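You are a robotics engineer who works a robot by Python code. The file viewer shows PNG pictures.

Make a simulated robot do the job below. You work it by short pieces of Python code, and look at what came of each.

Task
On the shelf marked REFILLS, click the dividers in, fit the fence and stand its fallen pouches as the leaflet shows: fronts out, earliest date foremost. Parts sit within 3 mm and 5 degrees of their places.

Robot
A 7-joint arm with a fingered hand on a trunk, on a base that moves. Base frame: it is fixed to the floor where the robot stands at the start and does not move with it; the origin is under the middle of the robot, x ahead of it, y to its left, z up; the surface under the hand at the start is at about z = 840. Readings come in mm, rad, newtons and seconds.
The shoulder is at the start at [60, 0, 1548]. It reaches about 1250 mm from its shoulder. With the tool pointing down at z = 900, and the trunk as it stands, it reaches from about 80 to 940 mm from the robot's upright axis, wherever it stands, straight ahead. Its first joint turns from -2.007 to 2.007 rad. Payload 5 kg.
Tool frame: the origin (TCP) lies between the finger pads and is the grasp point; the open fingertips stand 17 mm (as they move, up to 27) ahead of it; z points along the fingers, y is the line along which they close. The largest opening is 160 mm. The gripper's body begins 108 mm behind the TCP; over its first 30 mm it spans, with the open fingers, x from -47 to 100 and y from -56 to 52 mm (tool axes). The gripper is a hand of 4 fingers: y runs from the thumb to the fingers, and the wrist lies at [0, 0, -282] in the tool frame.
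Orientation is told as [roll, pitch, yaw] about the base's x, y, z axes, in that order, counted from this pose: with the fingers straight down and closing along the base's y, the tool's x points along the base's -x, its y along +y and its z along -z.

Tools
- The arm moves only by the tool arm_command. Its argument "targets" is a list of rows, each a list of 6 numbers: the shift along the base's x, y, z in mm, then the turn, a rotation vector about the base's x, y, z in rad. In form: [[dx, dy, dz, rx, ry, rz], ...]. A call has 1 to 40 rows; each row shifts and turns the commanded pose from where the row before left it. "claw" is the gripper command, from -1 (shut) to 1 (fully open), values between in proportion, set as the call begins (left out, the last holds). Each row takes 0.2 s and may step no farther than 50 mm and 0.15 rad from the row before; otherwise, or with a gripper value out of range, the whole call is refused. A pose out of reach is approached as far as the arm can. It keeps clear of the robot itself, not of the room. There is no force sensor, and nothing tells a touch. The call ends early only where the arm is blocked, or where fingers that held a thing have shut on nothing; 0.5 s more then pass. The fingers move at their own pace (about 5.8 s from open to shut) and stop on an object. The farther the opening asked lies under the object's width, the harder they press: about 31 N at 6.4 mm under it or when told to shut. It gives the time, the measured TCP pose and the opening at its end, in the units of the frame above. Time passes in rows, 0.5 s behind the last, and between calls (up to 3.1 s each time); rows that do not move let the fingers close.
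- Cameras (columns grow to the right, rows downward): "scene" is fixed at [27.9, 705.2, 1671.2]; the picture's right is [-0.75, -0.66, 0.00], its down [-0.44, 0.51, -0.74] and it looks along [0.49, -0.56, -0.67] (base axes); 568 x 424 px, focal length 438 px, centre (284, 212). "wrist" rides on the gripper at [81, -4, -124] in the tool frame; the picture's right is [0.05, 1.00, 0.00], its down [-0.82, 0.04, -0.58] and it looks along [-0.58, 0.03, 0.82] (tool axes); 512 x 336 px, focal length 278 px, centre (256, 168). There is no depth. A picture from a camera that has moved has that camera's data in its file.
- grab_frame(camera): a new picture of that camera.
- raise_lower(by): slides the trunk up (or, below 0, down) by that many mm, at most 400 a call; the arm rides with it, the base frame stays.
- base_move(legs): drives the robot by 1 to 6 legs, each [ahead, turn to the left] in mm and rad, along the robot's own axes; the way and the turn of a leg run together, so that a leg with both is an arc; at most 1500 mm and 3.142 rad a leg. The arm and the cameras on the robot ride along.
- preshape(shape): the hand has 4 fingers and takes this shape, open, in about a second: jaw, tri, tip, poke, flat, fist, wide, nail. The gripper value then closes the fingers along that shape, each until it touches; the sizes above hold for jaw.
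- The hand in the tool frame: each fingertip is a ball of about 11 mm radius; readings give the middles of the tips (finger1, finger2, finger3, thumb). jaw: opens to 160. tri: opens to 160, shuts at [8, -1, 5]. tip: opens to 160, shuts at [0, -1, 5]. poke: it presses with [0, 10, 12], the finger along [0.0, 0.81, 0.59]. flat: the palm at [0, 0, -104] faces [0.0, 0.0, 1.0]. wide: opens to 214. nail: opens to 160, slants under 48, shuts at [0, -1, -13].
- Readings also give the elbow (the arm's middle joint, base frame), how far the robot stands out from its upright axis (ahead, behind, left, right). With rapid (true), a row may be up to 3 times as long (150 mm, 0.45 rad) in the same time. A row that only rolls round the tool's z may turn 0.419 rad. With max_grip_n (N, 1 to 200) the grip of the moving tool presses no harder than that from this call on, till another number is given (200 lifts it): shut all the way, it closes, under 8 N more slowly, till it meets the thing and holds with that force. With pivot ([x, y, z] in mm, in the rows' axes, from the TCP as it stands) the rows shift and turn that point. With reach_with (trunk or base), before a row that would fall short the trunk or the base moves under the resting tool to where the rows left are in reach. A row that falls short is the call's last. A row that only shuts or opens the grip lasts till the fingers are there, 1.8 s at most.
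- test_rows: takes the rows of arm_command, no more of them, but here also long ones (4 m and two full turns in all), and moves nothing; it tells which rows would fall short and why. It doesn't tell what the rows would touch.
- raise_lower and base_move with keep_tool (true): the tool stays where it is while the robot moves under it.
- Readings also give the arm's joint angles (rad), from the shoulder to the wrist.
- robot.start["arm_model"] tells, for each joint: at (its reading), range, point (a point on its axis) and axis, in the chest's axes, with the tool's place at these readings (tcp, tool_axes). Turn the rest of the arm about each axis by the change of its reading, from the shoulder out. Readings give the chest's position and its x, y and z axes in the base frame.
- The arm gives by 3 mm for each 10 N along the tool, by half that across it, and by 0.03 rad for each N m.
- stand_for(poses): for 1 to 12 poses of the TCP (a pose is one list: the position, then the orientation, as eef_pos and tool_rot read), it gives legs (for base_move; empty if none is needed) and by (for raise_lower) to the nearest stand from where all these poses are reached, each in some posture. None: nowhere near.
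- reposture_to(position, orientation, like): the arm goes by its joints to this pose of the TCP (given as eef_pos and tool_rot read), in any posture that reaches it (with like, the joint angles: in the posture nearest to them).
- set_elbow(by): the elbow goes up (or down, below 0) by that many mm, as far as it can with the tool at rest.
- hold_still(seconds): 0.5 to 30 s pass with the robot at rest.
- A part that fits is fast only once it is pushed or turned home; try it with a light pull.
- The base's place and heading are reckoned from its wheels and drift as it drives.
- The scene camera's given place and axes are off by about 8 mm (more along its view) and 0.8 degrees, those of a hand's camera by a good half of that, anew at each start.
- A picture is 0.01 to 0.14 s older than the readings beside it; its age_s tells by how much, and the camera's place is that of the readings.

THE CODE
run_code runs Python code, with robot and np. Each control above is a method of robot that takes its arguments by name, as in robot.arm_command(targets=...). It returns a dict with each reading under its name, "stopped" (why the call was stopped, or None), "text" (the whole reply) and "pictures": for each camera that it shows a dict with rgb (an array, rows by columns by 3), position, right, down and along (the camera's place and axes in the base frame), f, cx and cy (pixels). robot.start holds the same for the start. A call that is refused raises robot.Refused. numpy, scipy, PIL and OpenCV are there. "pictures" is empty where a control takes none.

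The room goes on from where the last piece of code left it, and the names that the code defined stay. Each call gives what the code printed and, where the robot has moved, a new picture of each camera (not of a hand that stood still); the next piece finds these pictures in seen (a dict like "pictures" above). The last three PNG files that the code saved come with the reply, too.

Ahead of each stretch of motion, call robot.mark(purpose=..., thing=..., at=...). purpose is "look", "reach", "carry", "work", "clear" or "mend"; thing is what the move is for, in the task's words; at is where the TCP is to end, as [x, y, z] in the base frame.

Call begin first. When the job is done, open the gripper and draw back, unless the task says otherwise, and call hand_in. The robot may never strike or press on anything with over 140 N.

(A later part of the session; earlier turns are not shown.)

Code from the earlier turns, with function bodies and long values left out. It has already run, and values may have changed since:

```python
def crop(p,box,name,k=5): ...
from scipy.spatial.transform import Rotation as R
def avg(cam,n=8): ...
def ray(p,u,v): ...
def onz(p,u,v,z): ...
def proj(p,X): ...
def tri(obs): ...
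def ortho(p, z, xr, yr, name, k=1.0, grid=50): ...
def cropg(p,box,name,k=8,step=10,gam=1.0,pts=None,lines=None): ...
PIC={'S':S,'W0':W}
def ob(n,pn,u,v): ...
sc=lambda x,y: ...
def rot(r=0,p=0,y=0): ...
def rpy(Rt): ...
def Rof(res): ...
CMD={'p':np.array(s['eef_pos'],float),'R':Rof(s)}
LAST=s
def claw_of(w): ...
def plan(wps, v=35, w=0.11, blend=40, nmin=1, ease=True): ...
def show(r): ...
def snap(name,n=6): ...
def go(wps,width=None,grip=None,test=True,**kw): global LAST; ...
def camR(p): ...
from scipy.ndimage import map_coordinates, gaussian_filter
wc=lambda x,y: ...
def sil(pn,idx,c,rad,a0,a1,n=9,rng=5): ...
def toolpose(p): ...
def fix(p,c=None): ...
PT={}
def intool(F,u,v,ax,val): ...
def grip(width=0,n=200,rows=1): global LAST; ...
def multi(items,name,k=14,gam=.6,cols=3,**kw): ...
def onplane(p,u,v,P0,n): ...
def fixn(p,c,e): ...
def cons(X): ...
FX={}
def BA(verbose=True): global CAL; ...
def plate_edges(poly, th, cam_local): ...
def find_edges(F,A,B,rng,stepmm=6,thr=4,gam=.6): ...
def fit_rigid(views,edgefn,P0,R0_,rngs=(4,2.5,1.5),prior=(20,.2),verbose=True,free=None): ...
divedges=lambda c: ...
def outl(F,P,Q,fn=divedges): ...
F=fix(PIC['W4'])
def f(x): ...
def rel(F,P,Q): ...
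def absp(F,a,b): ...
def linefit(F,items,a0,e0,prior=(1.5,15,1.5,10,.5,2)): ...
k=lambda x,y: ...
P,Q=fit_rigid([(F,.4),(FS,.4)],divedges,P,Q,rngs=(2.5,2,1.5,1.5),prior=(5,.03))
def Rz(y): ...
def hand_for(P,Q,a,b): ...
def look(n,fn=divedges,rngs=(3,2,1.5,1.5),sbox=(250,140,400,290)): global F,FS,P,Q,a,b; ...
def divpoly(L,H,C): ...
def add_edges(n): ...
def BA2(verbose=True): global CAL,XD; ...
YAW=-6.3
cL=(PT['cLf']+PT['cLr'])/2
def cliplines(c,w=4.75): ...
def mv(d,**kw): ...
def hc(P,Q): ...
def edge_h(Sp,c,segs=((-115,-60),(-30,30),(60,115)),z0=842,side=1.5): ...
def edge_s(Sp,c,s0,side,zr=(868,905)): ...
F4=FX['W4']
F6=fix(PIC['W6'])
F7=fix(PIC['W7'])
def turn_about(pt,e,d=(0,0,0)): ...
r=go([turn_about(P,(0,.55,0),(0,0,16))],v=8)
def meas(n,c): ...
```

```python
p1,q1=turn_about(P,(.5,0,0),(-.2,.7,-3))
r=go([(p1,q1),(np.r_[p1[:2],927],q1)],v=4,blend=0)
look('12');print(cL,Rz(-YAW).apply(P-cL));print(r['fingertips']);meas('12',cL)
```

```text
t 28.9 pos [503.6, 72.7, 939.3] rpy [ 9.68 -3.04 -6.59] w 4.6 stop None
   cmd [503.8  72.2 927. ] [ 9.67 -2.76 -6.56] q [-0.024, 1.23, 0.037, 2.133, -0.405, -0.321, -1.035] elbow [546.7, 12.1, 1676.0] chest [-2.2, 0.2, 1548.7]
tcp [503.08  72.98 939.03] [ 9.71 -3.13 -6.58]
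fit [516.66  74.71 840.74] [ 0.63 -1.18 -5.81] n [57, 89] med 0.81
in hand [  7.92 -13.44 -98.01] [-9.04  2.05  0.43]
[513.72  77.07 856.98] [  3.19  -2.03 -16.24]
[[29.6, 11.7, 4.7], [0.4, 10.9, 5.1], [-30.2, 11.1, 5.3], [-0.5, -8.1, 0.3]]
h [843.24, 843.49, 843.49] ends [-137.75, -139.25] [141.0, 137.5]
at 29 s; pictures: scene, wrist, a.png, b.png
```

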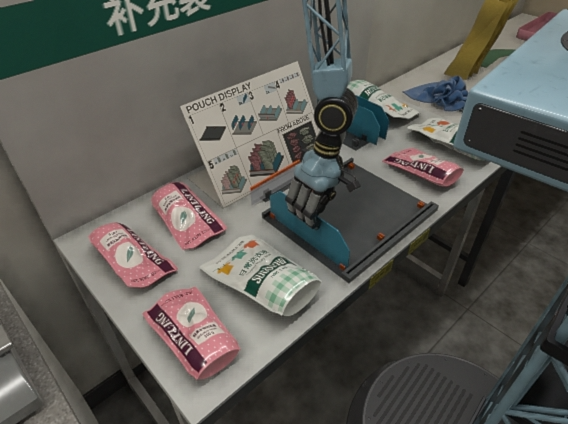

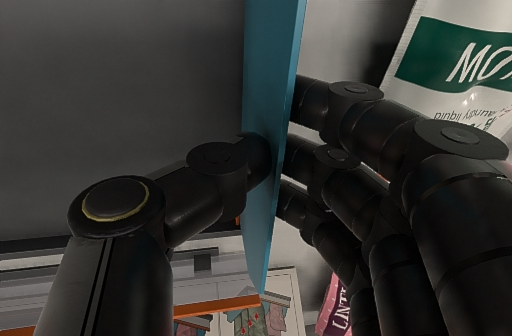

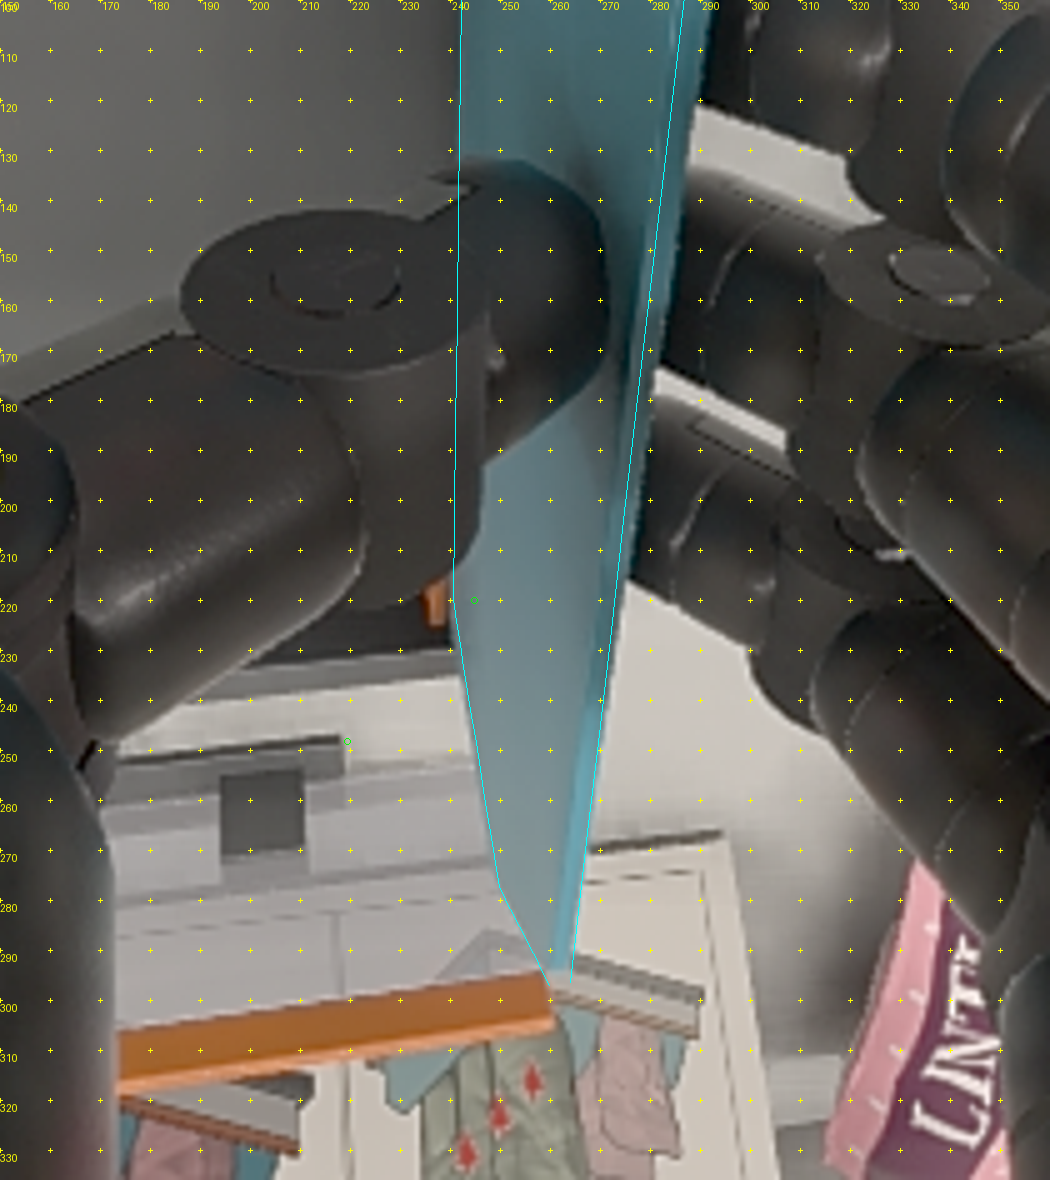

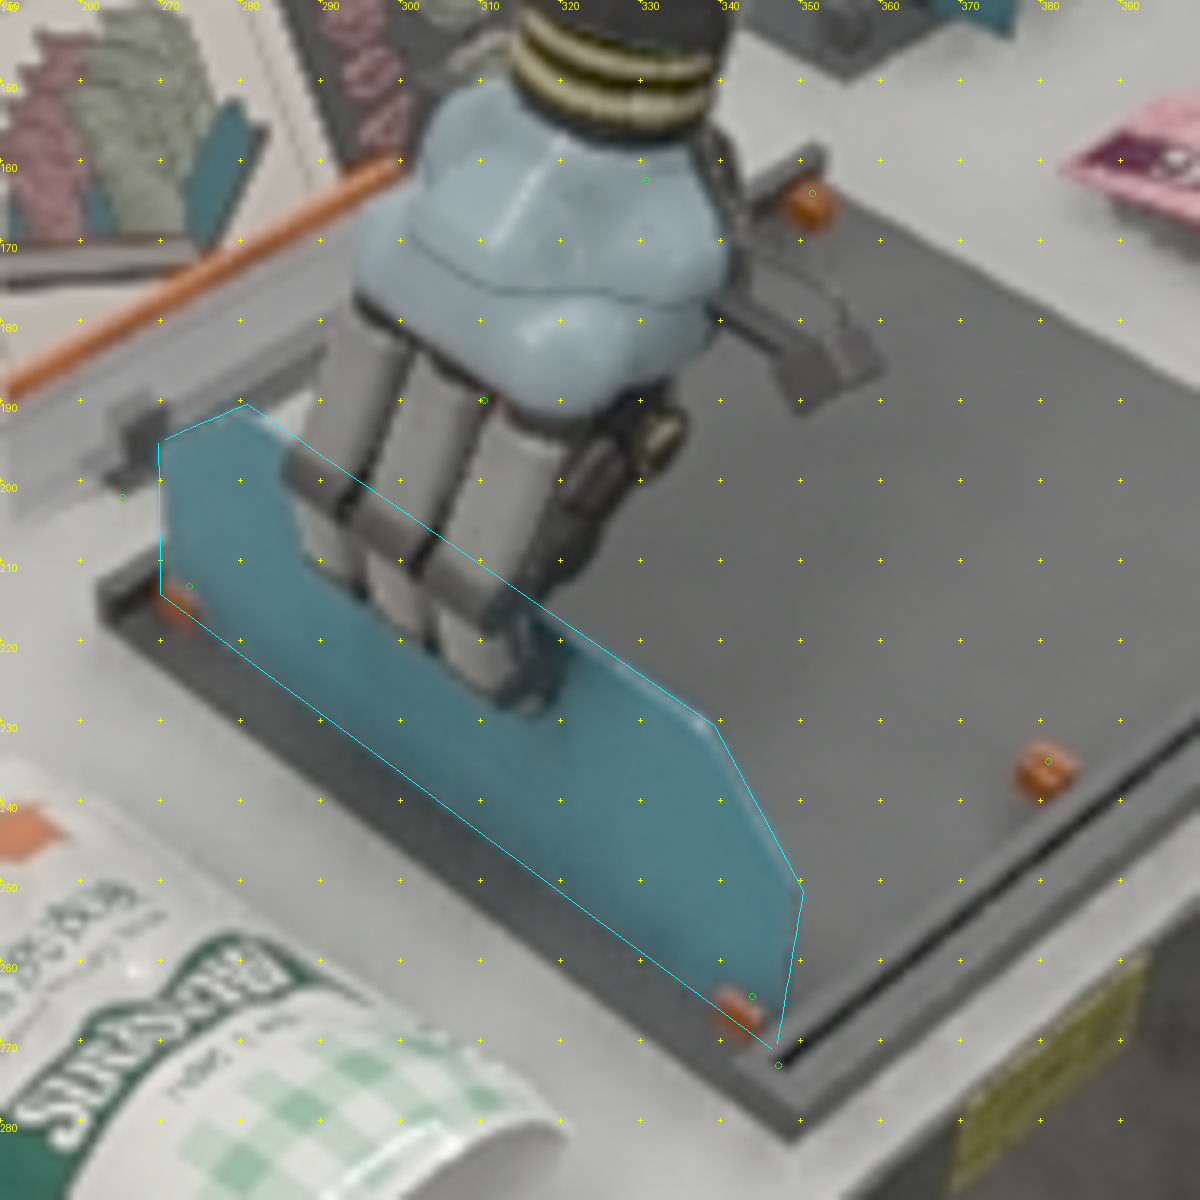

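```python
r=go([(np.r_[CMD['p'][:2]+[0,.5],943.6],None)],v=6)
look('13',rngs=(5,3,2,1.5));print(cL,Rz(-YAW).apply(P-cL));print(r['fingertips']);meas('13',cL)
multi([(fix(PIC['W10']),(190,200,300,320)),(fix(PIC['W12']),(190,200,300,320)),(F,(190,200,300,320))],'a.png',k=5)
```

```text
t 30.2 pos [504.0, 73.2, 941.7] rpy [ 9.34 -2.86 -6.65] w 3.4 stop None
   cmd [503.8  72.7 943.6] [ 9.67 -2.76 -6.56] q [-0.03, 1.223, 0.035, 2.138, -0.401, -0.318, -1.031] elbow [542.1, 15.2, 1678.6] chest [0.6, -1.2, 1547.7]
tcp [503.89  73.07 940.84] [ 9.47 -2.81 -6.64]
fit [517.49  74.51 840.44] [-0.11  0.08 -6.47] n [73, 107] med 0.49
in hand [   8.42  -13.66 -100.05] [-9.59  2.87 -0.3 ]
[513.72  77.07 856.98] [  4.03  -2.14 -16.54]
[[30.2, 11.2, 6.2], [0.1, 11.4, 7.3], [-29.7, 11.0, 6.6], [-0.1, -8.9, 1.6]]
h [843.19, 843.19, 843.44] ends [-137.75, -139.25] [141.0, 137.75]
at 30 s; pictures: scene, wrist, b.png, a.png
```

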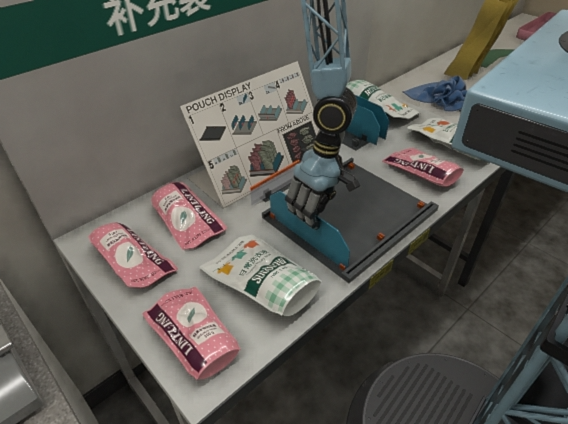

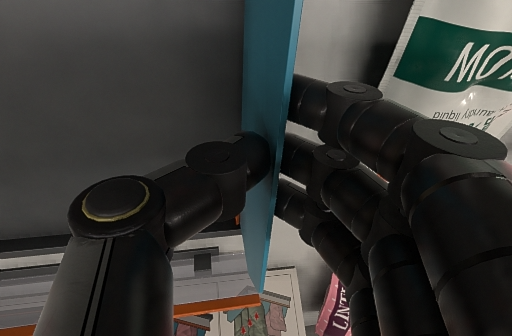

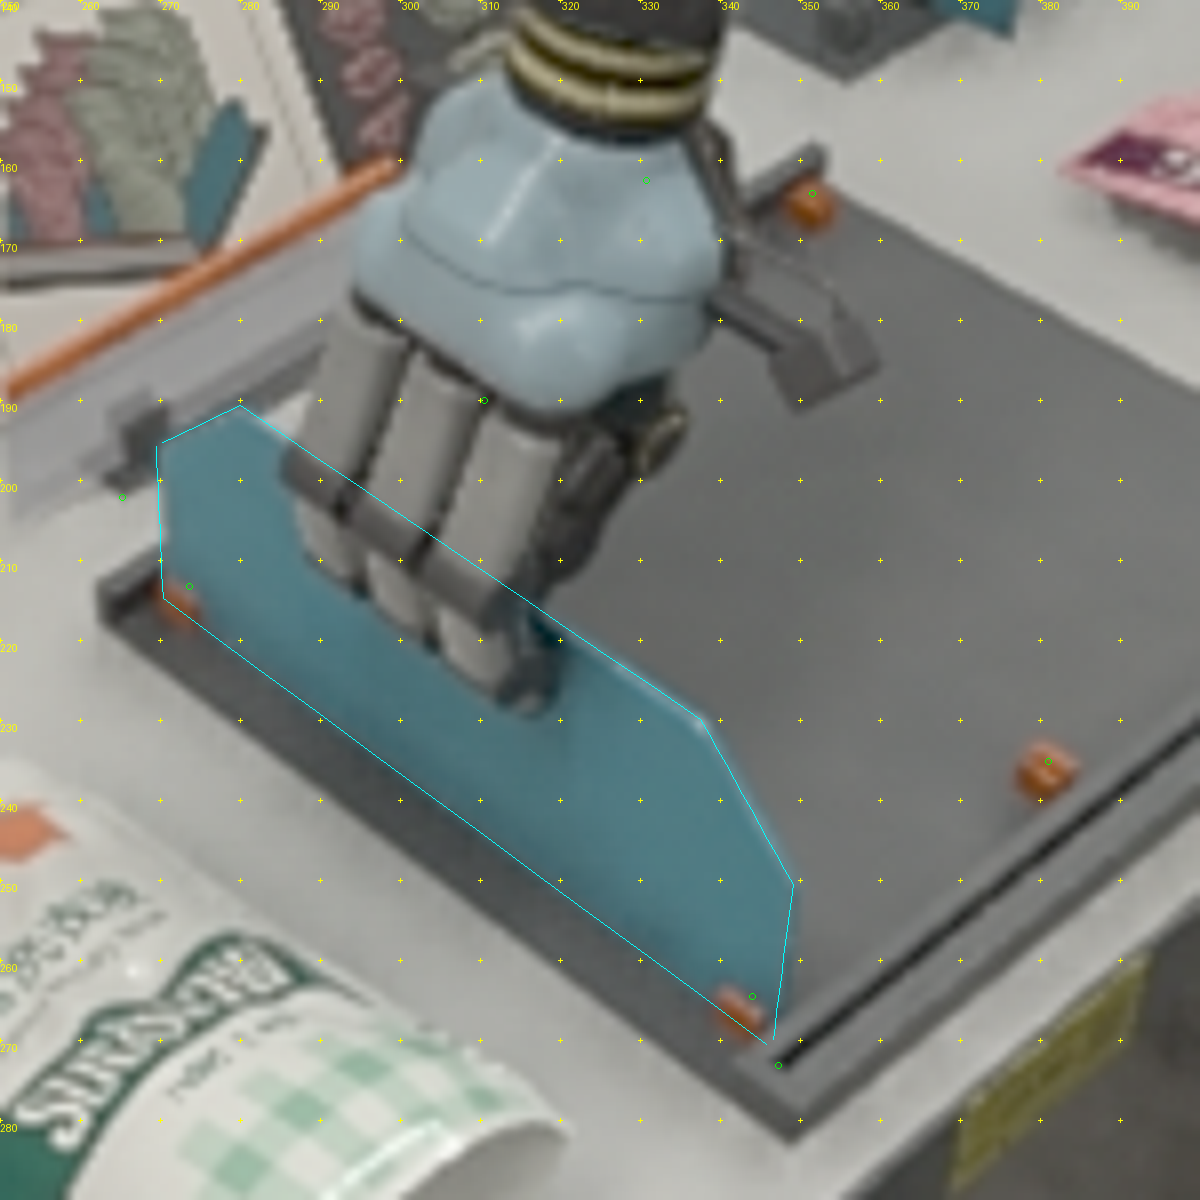

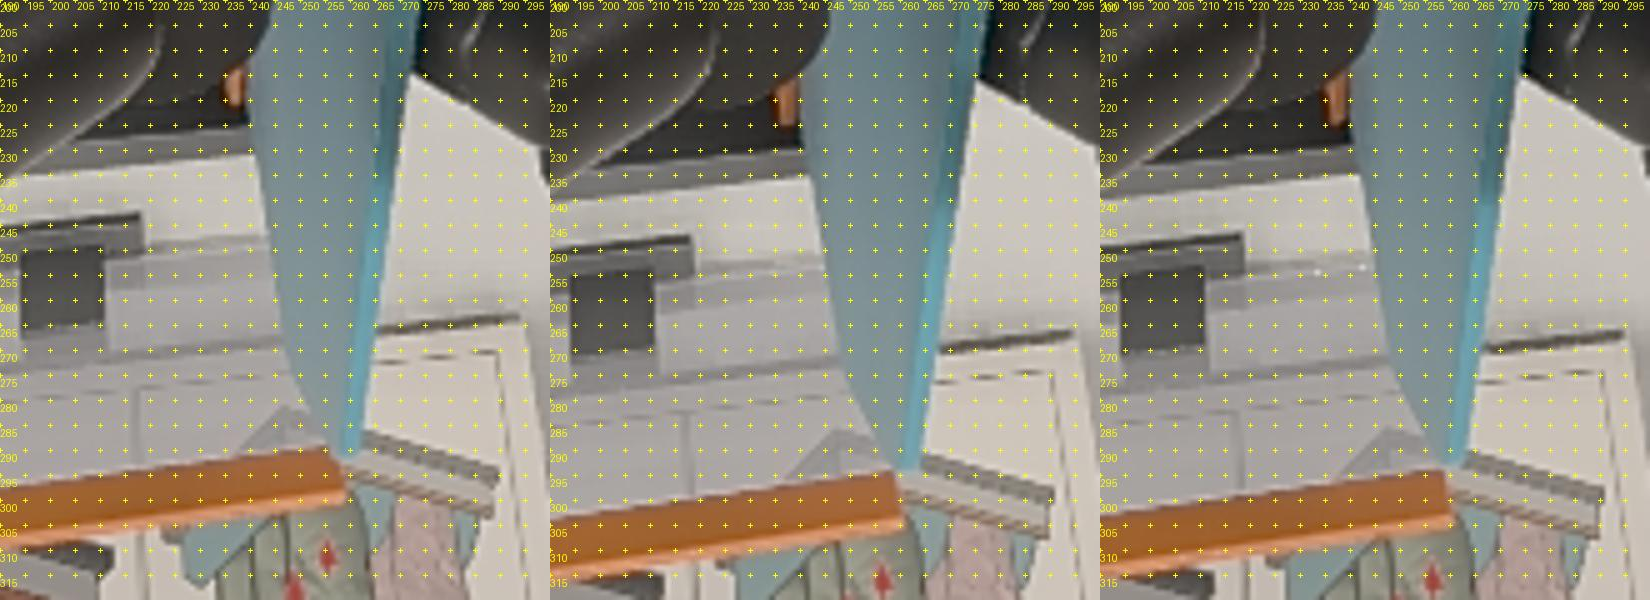

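```python
robot.mark(purpose='clear',thing='first divider',at=[504,66,990])
r=grip(15)
robot.mark(purpose='reach',thing='second divider',at=[744,-495,939])
r=go([(CMD['p']+[0,-1,45],None),((590,-170,1030),rot(9,0,-6.1))],v=35,blend=25)
p=snap('W14');F=fix(p);cropg(F,(0,0,512,336),'a.png',3,step=20,gam=.6,pts=list(PT.values()))
PIC['S14']=avg('scene',3);meas('14',cL)
def around(F,X,h=16):
    u,v=proj(F,X).round().astype(int);return (F,(u-h,v-h,u+h,v+h))
def cliplines(c,w=4.75):
    return [[c+Rz(YAW).apply([-8,s*w,0]),c+Rz(YAW).apply([8,s*w,0])] for s in(-1,1)]
multi([around(F,PT[c]) for c in('cRr','cMr','cLr')],'b.png',k=16,lines=cliplines(PT['cRr'])+cliplines(PT['cMr'])+cliplines(PT['cLr']))
```

```text
t 31.7 pos [504.8, 74.1, 943.2] rpy [ 9.34 -2.86 -6.65] w 14.6 stop None
   cmd [503.8  72.7 943.6] [ 9.67 -2.76 -6.56] q [-0.033, 1.22, 0.035, 2.14, -0.4, -0.316, -1.03] elbow [543.1, 14.7, 1681.9] chest [0.3, -0.8, 1548.0]
[[30.2, 17.9, 6.3], [0.7, 18.4, 6.6], [-29.5, 16.6, 5.4], [-1.3, -17.1, 2.9]]
t 34.4 pos [589.7, -166.8, 1028.1] rpy [ 9.05  0.11 -6.25] w 14.5 stop None
   cmd [ 590. -170. 1030.] [ 9.  -0.  -6.1] q [0.677, 1.105, 0.344, 1.934, -0.702, 0.25, -1.278] elbow [429.5, -280.3, 1734.2] chest [0.8, 1.4, 1548.3]
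h [842.94, 843.44, 843.19] ends [-137.75, -139.25] [141.0, 137.75]
at 34 s; pictures: scene, wrist, a.png, b.png
```

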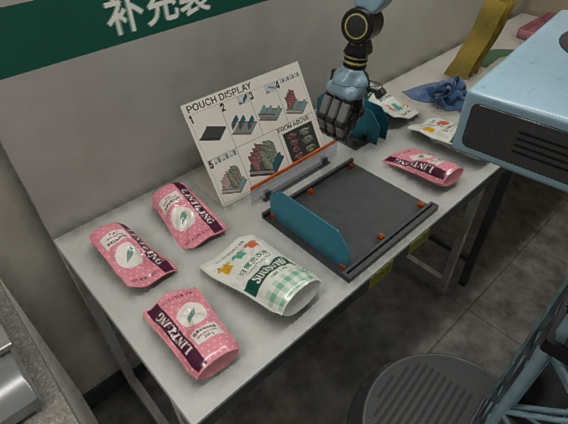

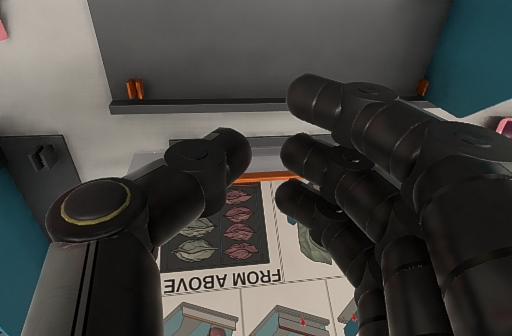

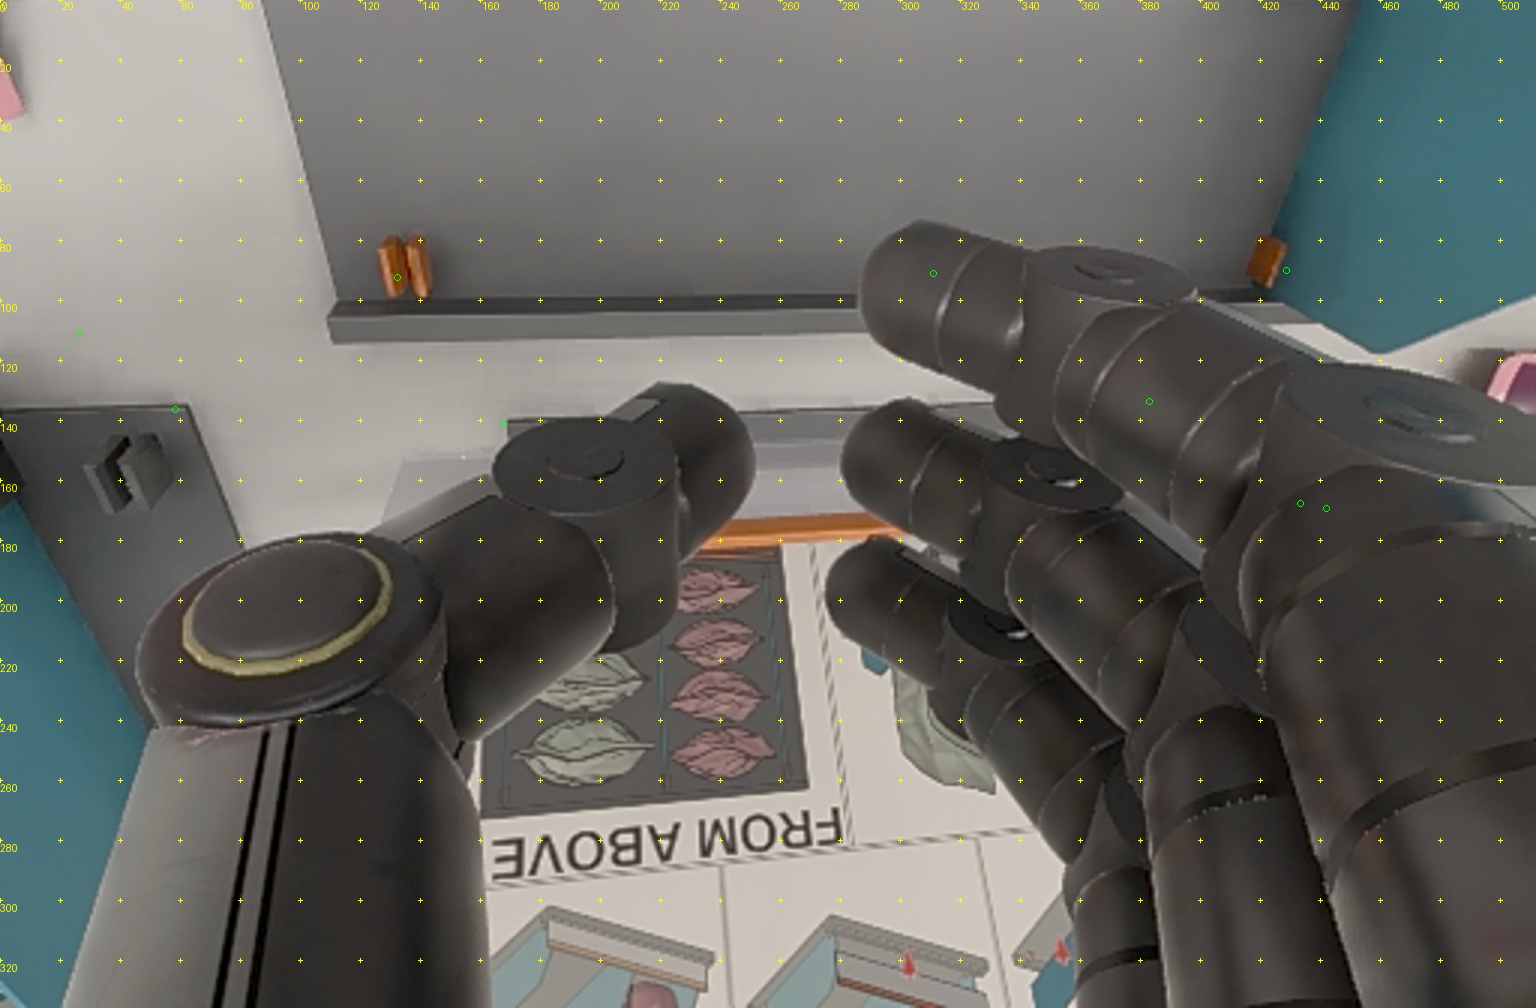

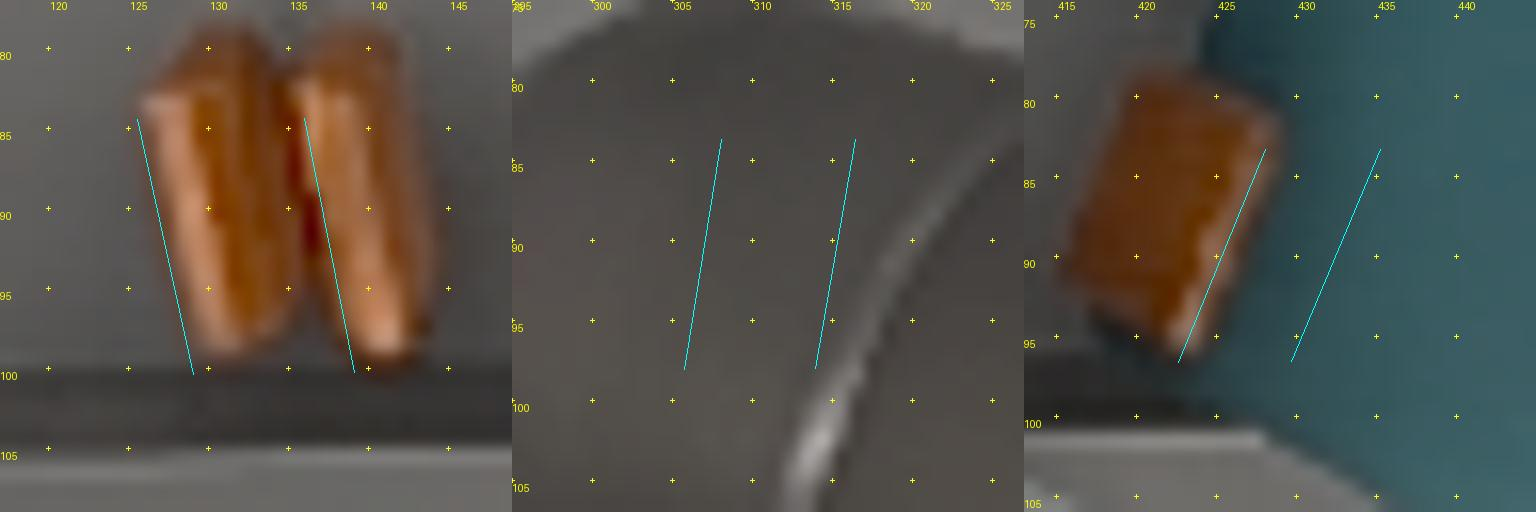

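```python
ob('cRr','W14',134.15,90.9);ob('cLr','W14',429.0,89.0);ob('standR','W14',169,140.6);ob('cLr','W6',240.1,210.6);ob('cLr','W7',241.5,221.4)
ob('standL','W6',218.8,238.8);ob('leafBL','W6',293.2,262.8)
r=go([((725,-470,1005),None),((744,-497,978),None)],v=35,blend=25)
p=snap('W15')
BA2(('c','s','r','f','l'))
ey=PT['cLf']-PT['cRf'];print(np.degrees(np.arctan2(-ey[0],ey[1])),np.linalg.norm(PT['cLf']-PT['cMf']),np.linalg.norm(PT['cRf']-PT['cMf']),np.linalg.norm(PT['cMr']-PT['cMf']))
F=fix(p);print(F['tcp']);cropg(F,(0,0,512,336),'a.png',3,step=20,gam=.6,lines=[[PT['d%s_ft'%c]+[30,-3.3,0],PT['d%s_rt'%c]] for c in 'BC'])
```

```text
t 37.3 pos [745.4, -497.2, 975.1] rpy [ 9.34  0.23 -6.3 ] w 14.5 stop None
   cmd [ 744. -497.  978.] [ 9.  -0.  -6.1] q [0.894, 1.583, 0.595, 0.796, -0.59, 0.979, -1.939] elbow [391.9, -376.2, 1506.9] chest [0.0, -0.6, 1547.8]
cost 90.09915414897449 377
wrist [-5.42 -5.92  7.76] [-0.47  0.3   0.01] sd [0.53 0.69 0.75] [0.14 0.13 0.1 ]
scene [ 3.73 10.12  2.41] [ 0.59 -0.31 -0.39] [10.39 12.02]
div [   8.49  -12.81 -100.59] [-7.79  0.58 -0.01] [280.47 110.94  39.76] [0.92 0.65 1.33 0.   0.   0.   1.08 1.01 0.72]
[-0.1  0.6  1.4  0.5  2.2  0.8  0.4 -0.2 -0.2 -1.  -0.8  0.1  1.3 -3.6  3.5  1.9  1.1 -7.  -0.8 -0.2 -0.9  3.  -1.7 -0.9  0.5 -1.7  2.9 -0.2  1.   0.2  0.9
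 -0.6  3.5  6.4 -3.7 -6.9 -0.2  1.   3.5  0. ]
rack_fl [ 648.15 -357.9   843.27] sd [1.2 1.  1.8] {'W1': [0.0, 0.1], 'S': [0.1, 0.1]}
rack_fr [ 633.74 -496.33  841.  ] sd [1.4 1.  2.3] {'W1': [0.0, -0.3], 'W0': [-0.1, 0.5]}
cRf [ 349.82 -236.46  856.91] sd [0.8 1.2 1.2] {'W4': [0.8, -0.2], 'S': [-0.0, -0.3]}
cMf [370.05 -54.19 856.88] sd [0.8 1.  1.2] {'W4': [0.1, -0.1], 'S': [-0.3, -0.2]}
cLf [386.07  90.14 856.94] sd [0.9 1.1 1.2] {'W4': [-1.0, -0.1], 'S': [-0.1, -0.3]}
cRr [ 604.81 -264.71  856.87] sd [0.9 1.2 1.2] {'S': [0.3, 0.1], 'W14': [-0.2, 0.1]}
cMr [625.04 -82.48 856.84] sd [0.9 1.  1.2] {'S': [0.2, -0.4], 'W1': [0.1, 0.0]}
cLr [641.04  61.77 856.9 ] sd [1.  1.  1.2] {'S': [0.1, -0.0], 'W14': [0.0, 0.2], 'W6': [0.4, -0.2], 'W7': [0.3, -0.0]}
railR [ 332.87 -262.34  859.2 ] sd [0.8 1.3 1.5] {'W4': [0.0, -0.0], 'S': [-0.1, -1.0]}
railL [375.07 117.76 859.22] sd [0.9 1.2 1.5] {'W4': [-0.0, -0.0], 'S': [-0.0, 0.1]}
slotL [363.33 110.56 859.25] sd [0.9 1.2 1.5] {'W4': [-0.1, -0.1], 'S': [-0.1, 0.2]}
slotR [ 323.23 -250.67  859.21] sd [0.9 2.2 1.5] {'S': [-0.1, -0.1]}
leafBL [776.35 127.68 841.1 ] sd [2.2 1.1 1.9] {'W5': [-0.0, 0.1], 'S': [-0.0, 0.7], 'W6': [-0.0, 0.0]}
fenceTL [718.95  67.76 910.75] sd [2.1 1.1 1.7] {'W5': [0.0, -0.1], 'S': [-0.1, -0.7]}
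standL [703.14  29.94 839.47] sd [2.2 1.1 2.2] {'W5': [-0.1, -0.2], 'S': [0.0, 0.7], 'W6': [-0.0, 0.5]}
standR [ 672.22 -248.12  841.48] sd [1.5 1.3 2.1] {'W4': [0.2, -0.0], 'S': [0.1, -0.1], 'W14': [-0.1, -0.0]}
-6.332779838424013 145.21621677959735 183.39498561758703 256.5544502320821
[ 745.57 -495.71  975.29]
at 37 s; pictures: scene, wrist, a.png
```

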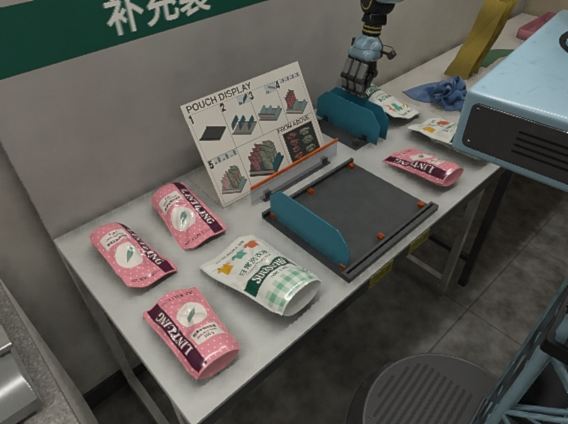

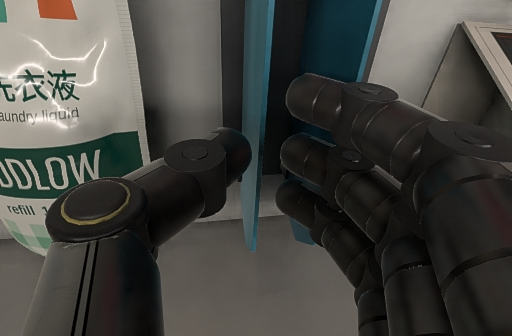

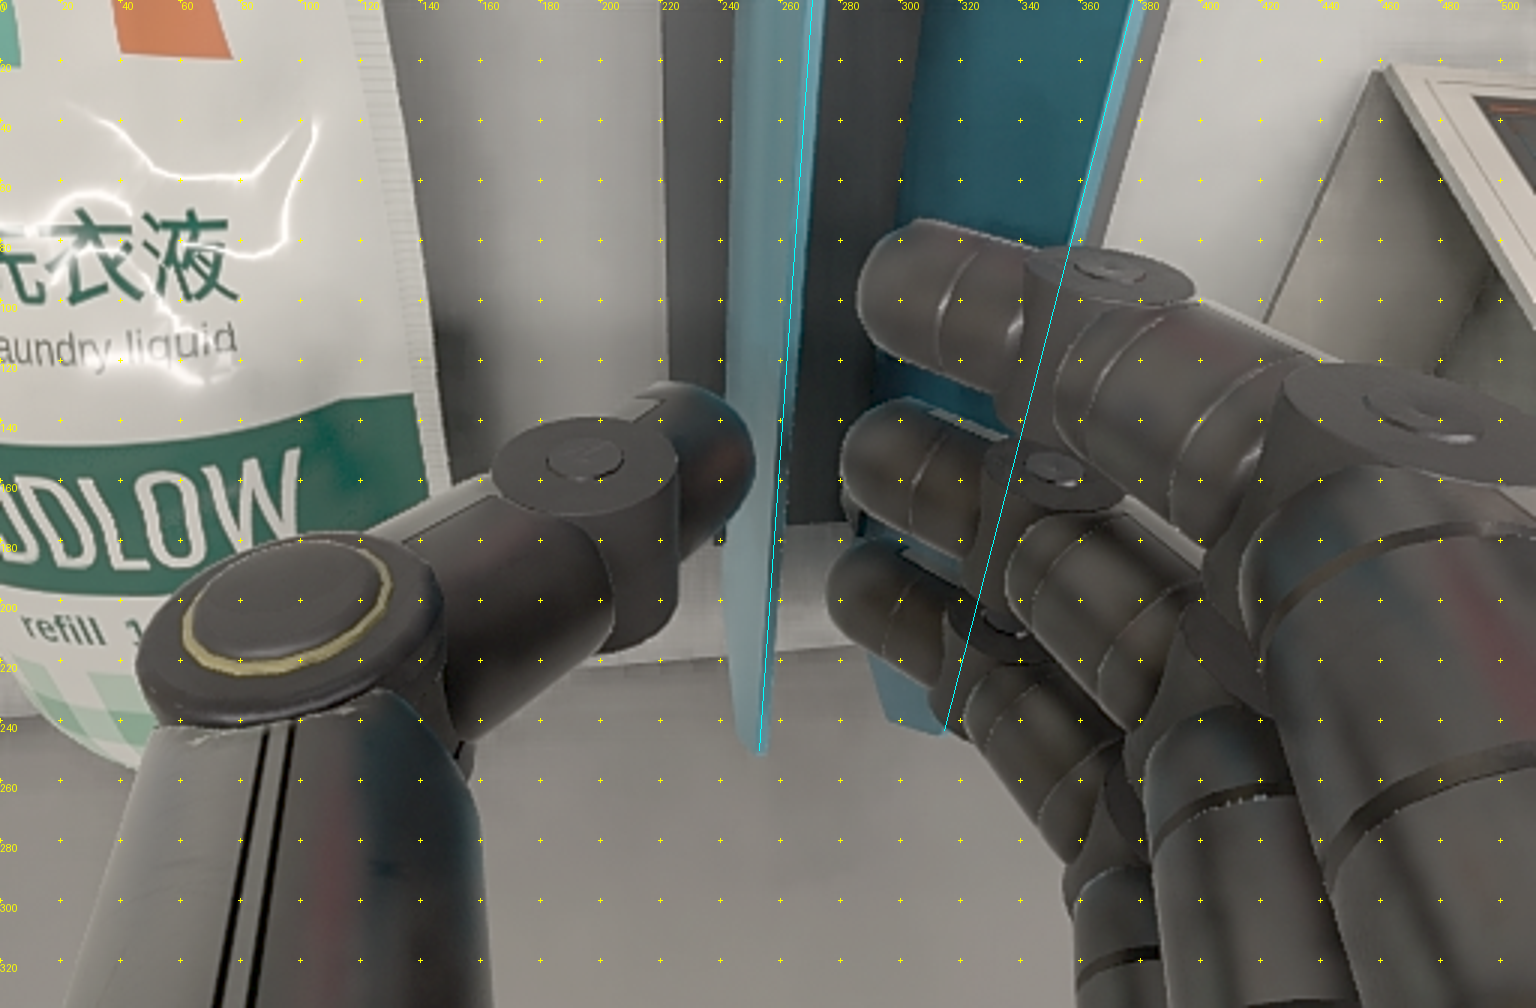

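```python
def curoff():
    t,Rt=toolpose(robot.grab_frame(camera='wrist')['pictures']['wrist'])
    return (t+np.array(LAST['eef_pos']))/2-CMD['p'],R.concatenate([Rt,Rof(LAST)]).mean()*CMD['R'].inv()
OFF,ROFF=curoff();print(OFF,ROFF.as_rotvec(degrees=True))
cL=(PT['cLf']+PT['cLr'])/2;cM=(PT['cMf']+PT['cMr'])/2;cR=(PT['cRf']+PT['cRr'])/2
r=go([(np.array([744,-492.7,939])-OFF,None)],v=15)
r=grip(0);F=fix(snap('W16'));print(F['tcp'])
Pg=(PT['dC_ft']+PT['dC_rt'])/2+[0,2,-110]
a,b=rel(F,Pg,Rz(-6.2)*R.from_euler('x',1,degrees=True));print(a)
robot.mark(purpose='carry',thing='second divider',at=[497,-68,940])
c0=CMD['p'].copy()
r=go([(c0+[0,-.5,45],None),(c0+[-25,8,105],None),((540,-330,1045),None),((490,-90,1020),None),(np.r_[cM[:2],980]-[0.5,2,-1.5],None)],v=32,blend=45)
look('17',rngs=(8,5,3,2,1.5),sbox=(290,120,440,270));print(cM,Rz(-YAW).apply(P-cM));meas('17',cM)
```

```text
[ 1.49  0.55 -2.81] [ 0.37  0.12 -0.18]
t 38.6 pos [744.3, -491.1, 941.1] rpy [ 9.11  0.17 -6.25] w 14.5 stop None
   cmd [ 742.51 -493.25  941.81] [ 9.  -0.  -6.1] q [0.876, 1.641, 0.586, 0.744, -0.588, 0.963, -1.953] elbow [395.1, -362.0, 1476.9] chest [0.0, -0.6, 1547.8]
t 39.7 pos [744.1, -492.2, 940.7] rpy [ 9.11  0.17 -6.25] w 0.1 stop None
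   cmd [ 742.51 -493.25  941.81] [ 9.  -0.  -6.1] q [0.876, 1.641, 0.586, 0.744, -0.588, 0.962, -1.953] elbow [398.8, -365.0, 1477.5] chest [0.1, -0.7, 1547.7]
[[30.6, 8.5, 6.3], [0.0, 9.0, 6.3], [-30.6, 8.7, 5.7], [0.1, -11.9, 2.9]]
[ 745.01 -491.43  941.05]
[ -0.68 -16.07 -97.78]
t 44.6 pos [497.0, -67.6, 979.3] rpy [ 9.    0.11 -6.02] w 0.4 stop None
   cmd [497.04 -70.33 981.5 ] [ 9.  -0.  -6.1] q [0.342, 1.14, 0.089, 2.149, -0.583, -0.134, -1.192] elbow [506.8, -152.5, 1718.5] chest [0.0, -0.2, 1548.3]
tcp [497.02 -66.83 978.08] [ 9.03  0.13 -6.  ]
fit [498.14 -71.54 881.46] [-1.74  0.13 -6.39] n [63, 96] med 0.59
in hand [  1.82 -19.67 -94.7 ] [-10.77  -0.06  -0.39]
[497.54 -68.33 856.86] [ 0.94 -3.12 24.61]
h [884.46, 885.46, 878.71] ends [-139.5, -138.0] [138.5, 139.0]
at 45 s; pictures: scene, wrist, a.png, b.png
```

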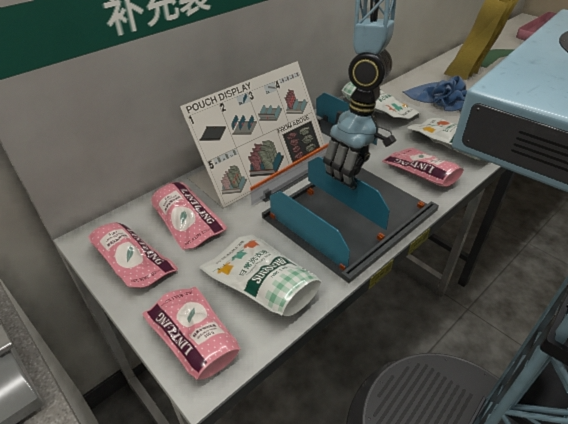

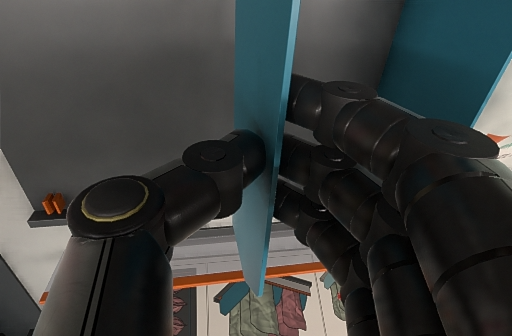

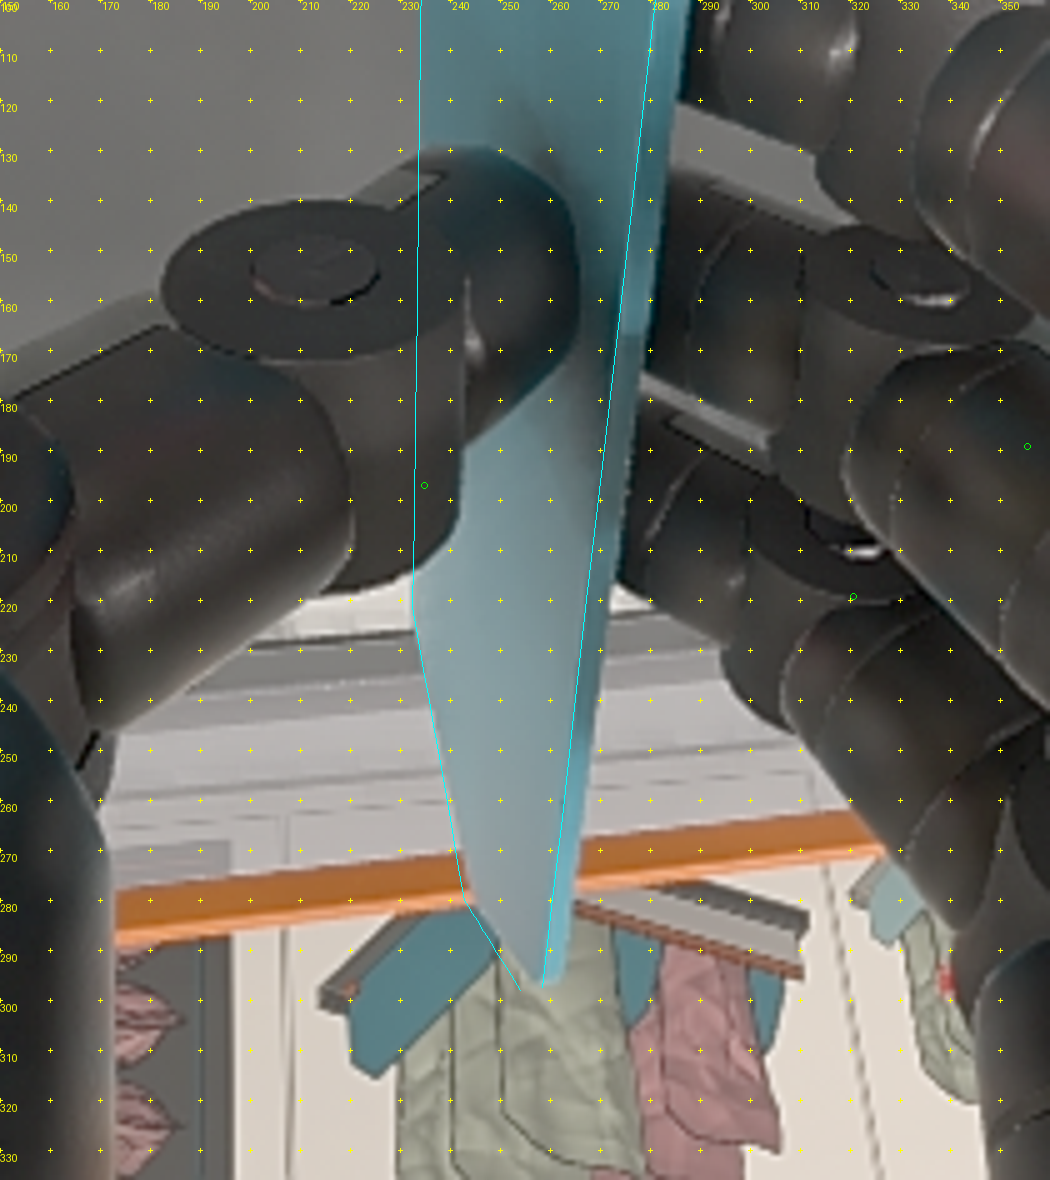

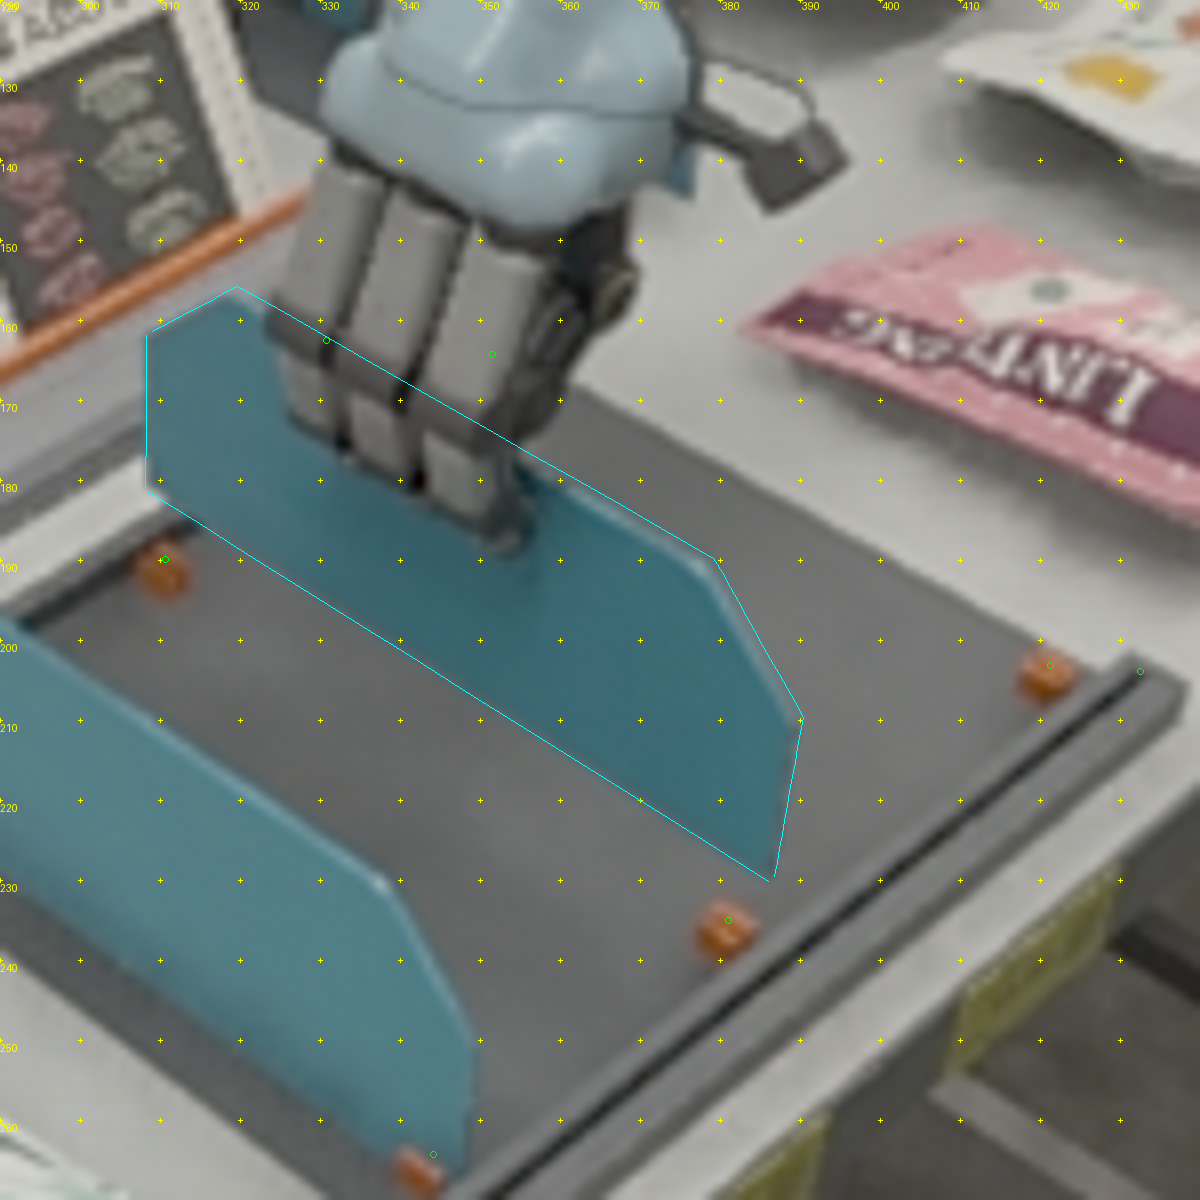

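```python
a=np.array([1.5,-19.9,-95.5]);b=R.from_euler('xyz',[-12.2,0,-.3],degrees=True)
look('17',rngs=(2.5,2,1.5),sbox=(290,120,440,270));print(cM,Rz(-YAW).apply(P-cM));meas('17',cM)
multi([around(F,PT['cRr'])],'c.png',k=16,lines=cliplines(PT['cRr']))
```

```text
tcp [497.02 -66.83 978.08] [ 9.03  0.13 -6.  ]
fit [498.08 -71.61 881.94] [-3.15 -0.25 -6.48] n [62, 88] med 0.4
in hand [  1.77 -19.68 -94.21] [-12.18  -0.45  -0.42]
[497.54 -68.33 856.86] [ 0.89 -3.2  25.09]
h [884.44, 885.69, 878.69] ends [-139.5, -137.75] [138.5, 139.0]
at 45 s; pictures: a.png, b.png, c.png
```

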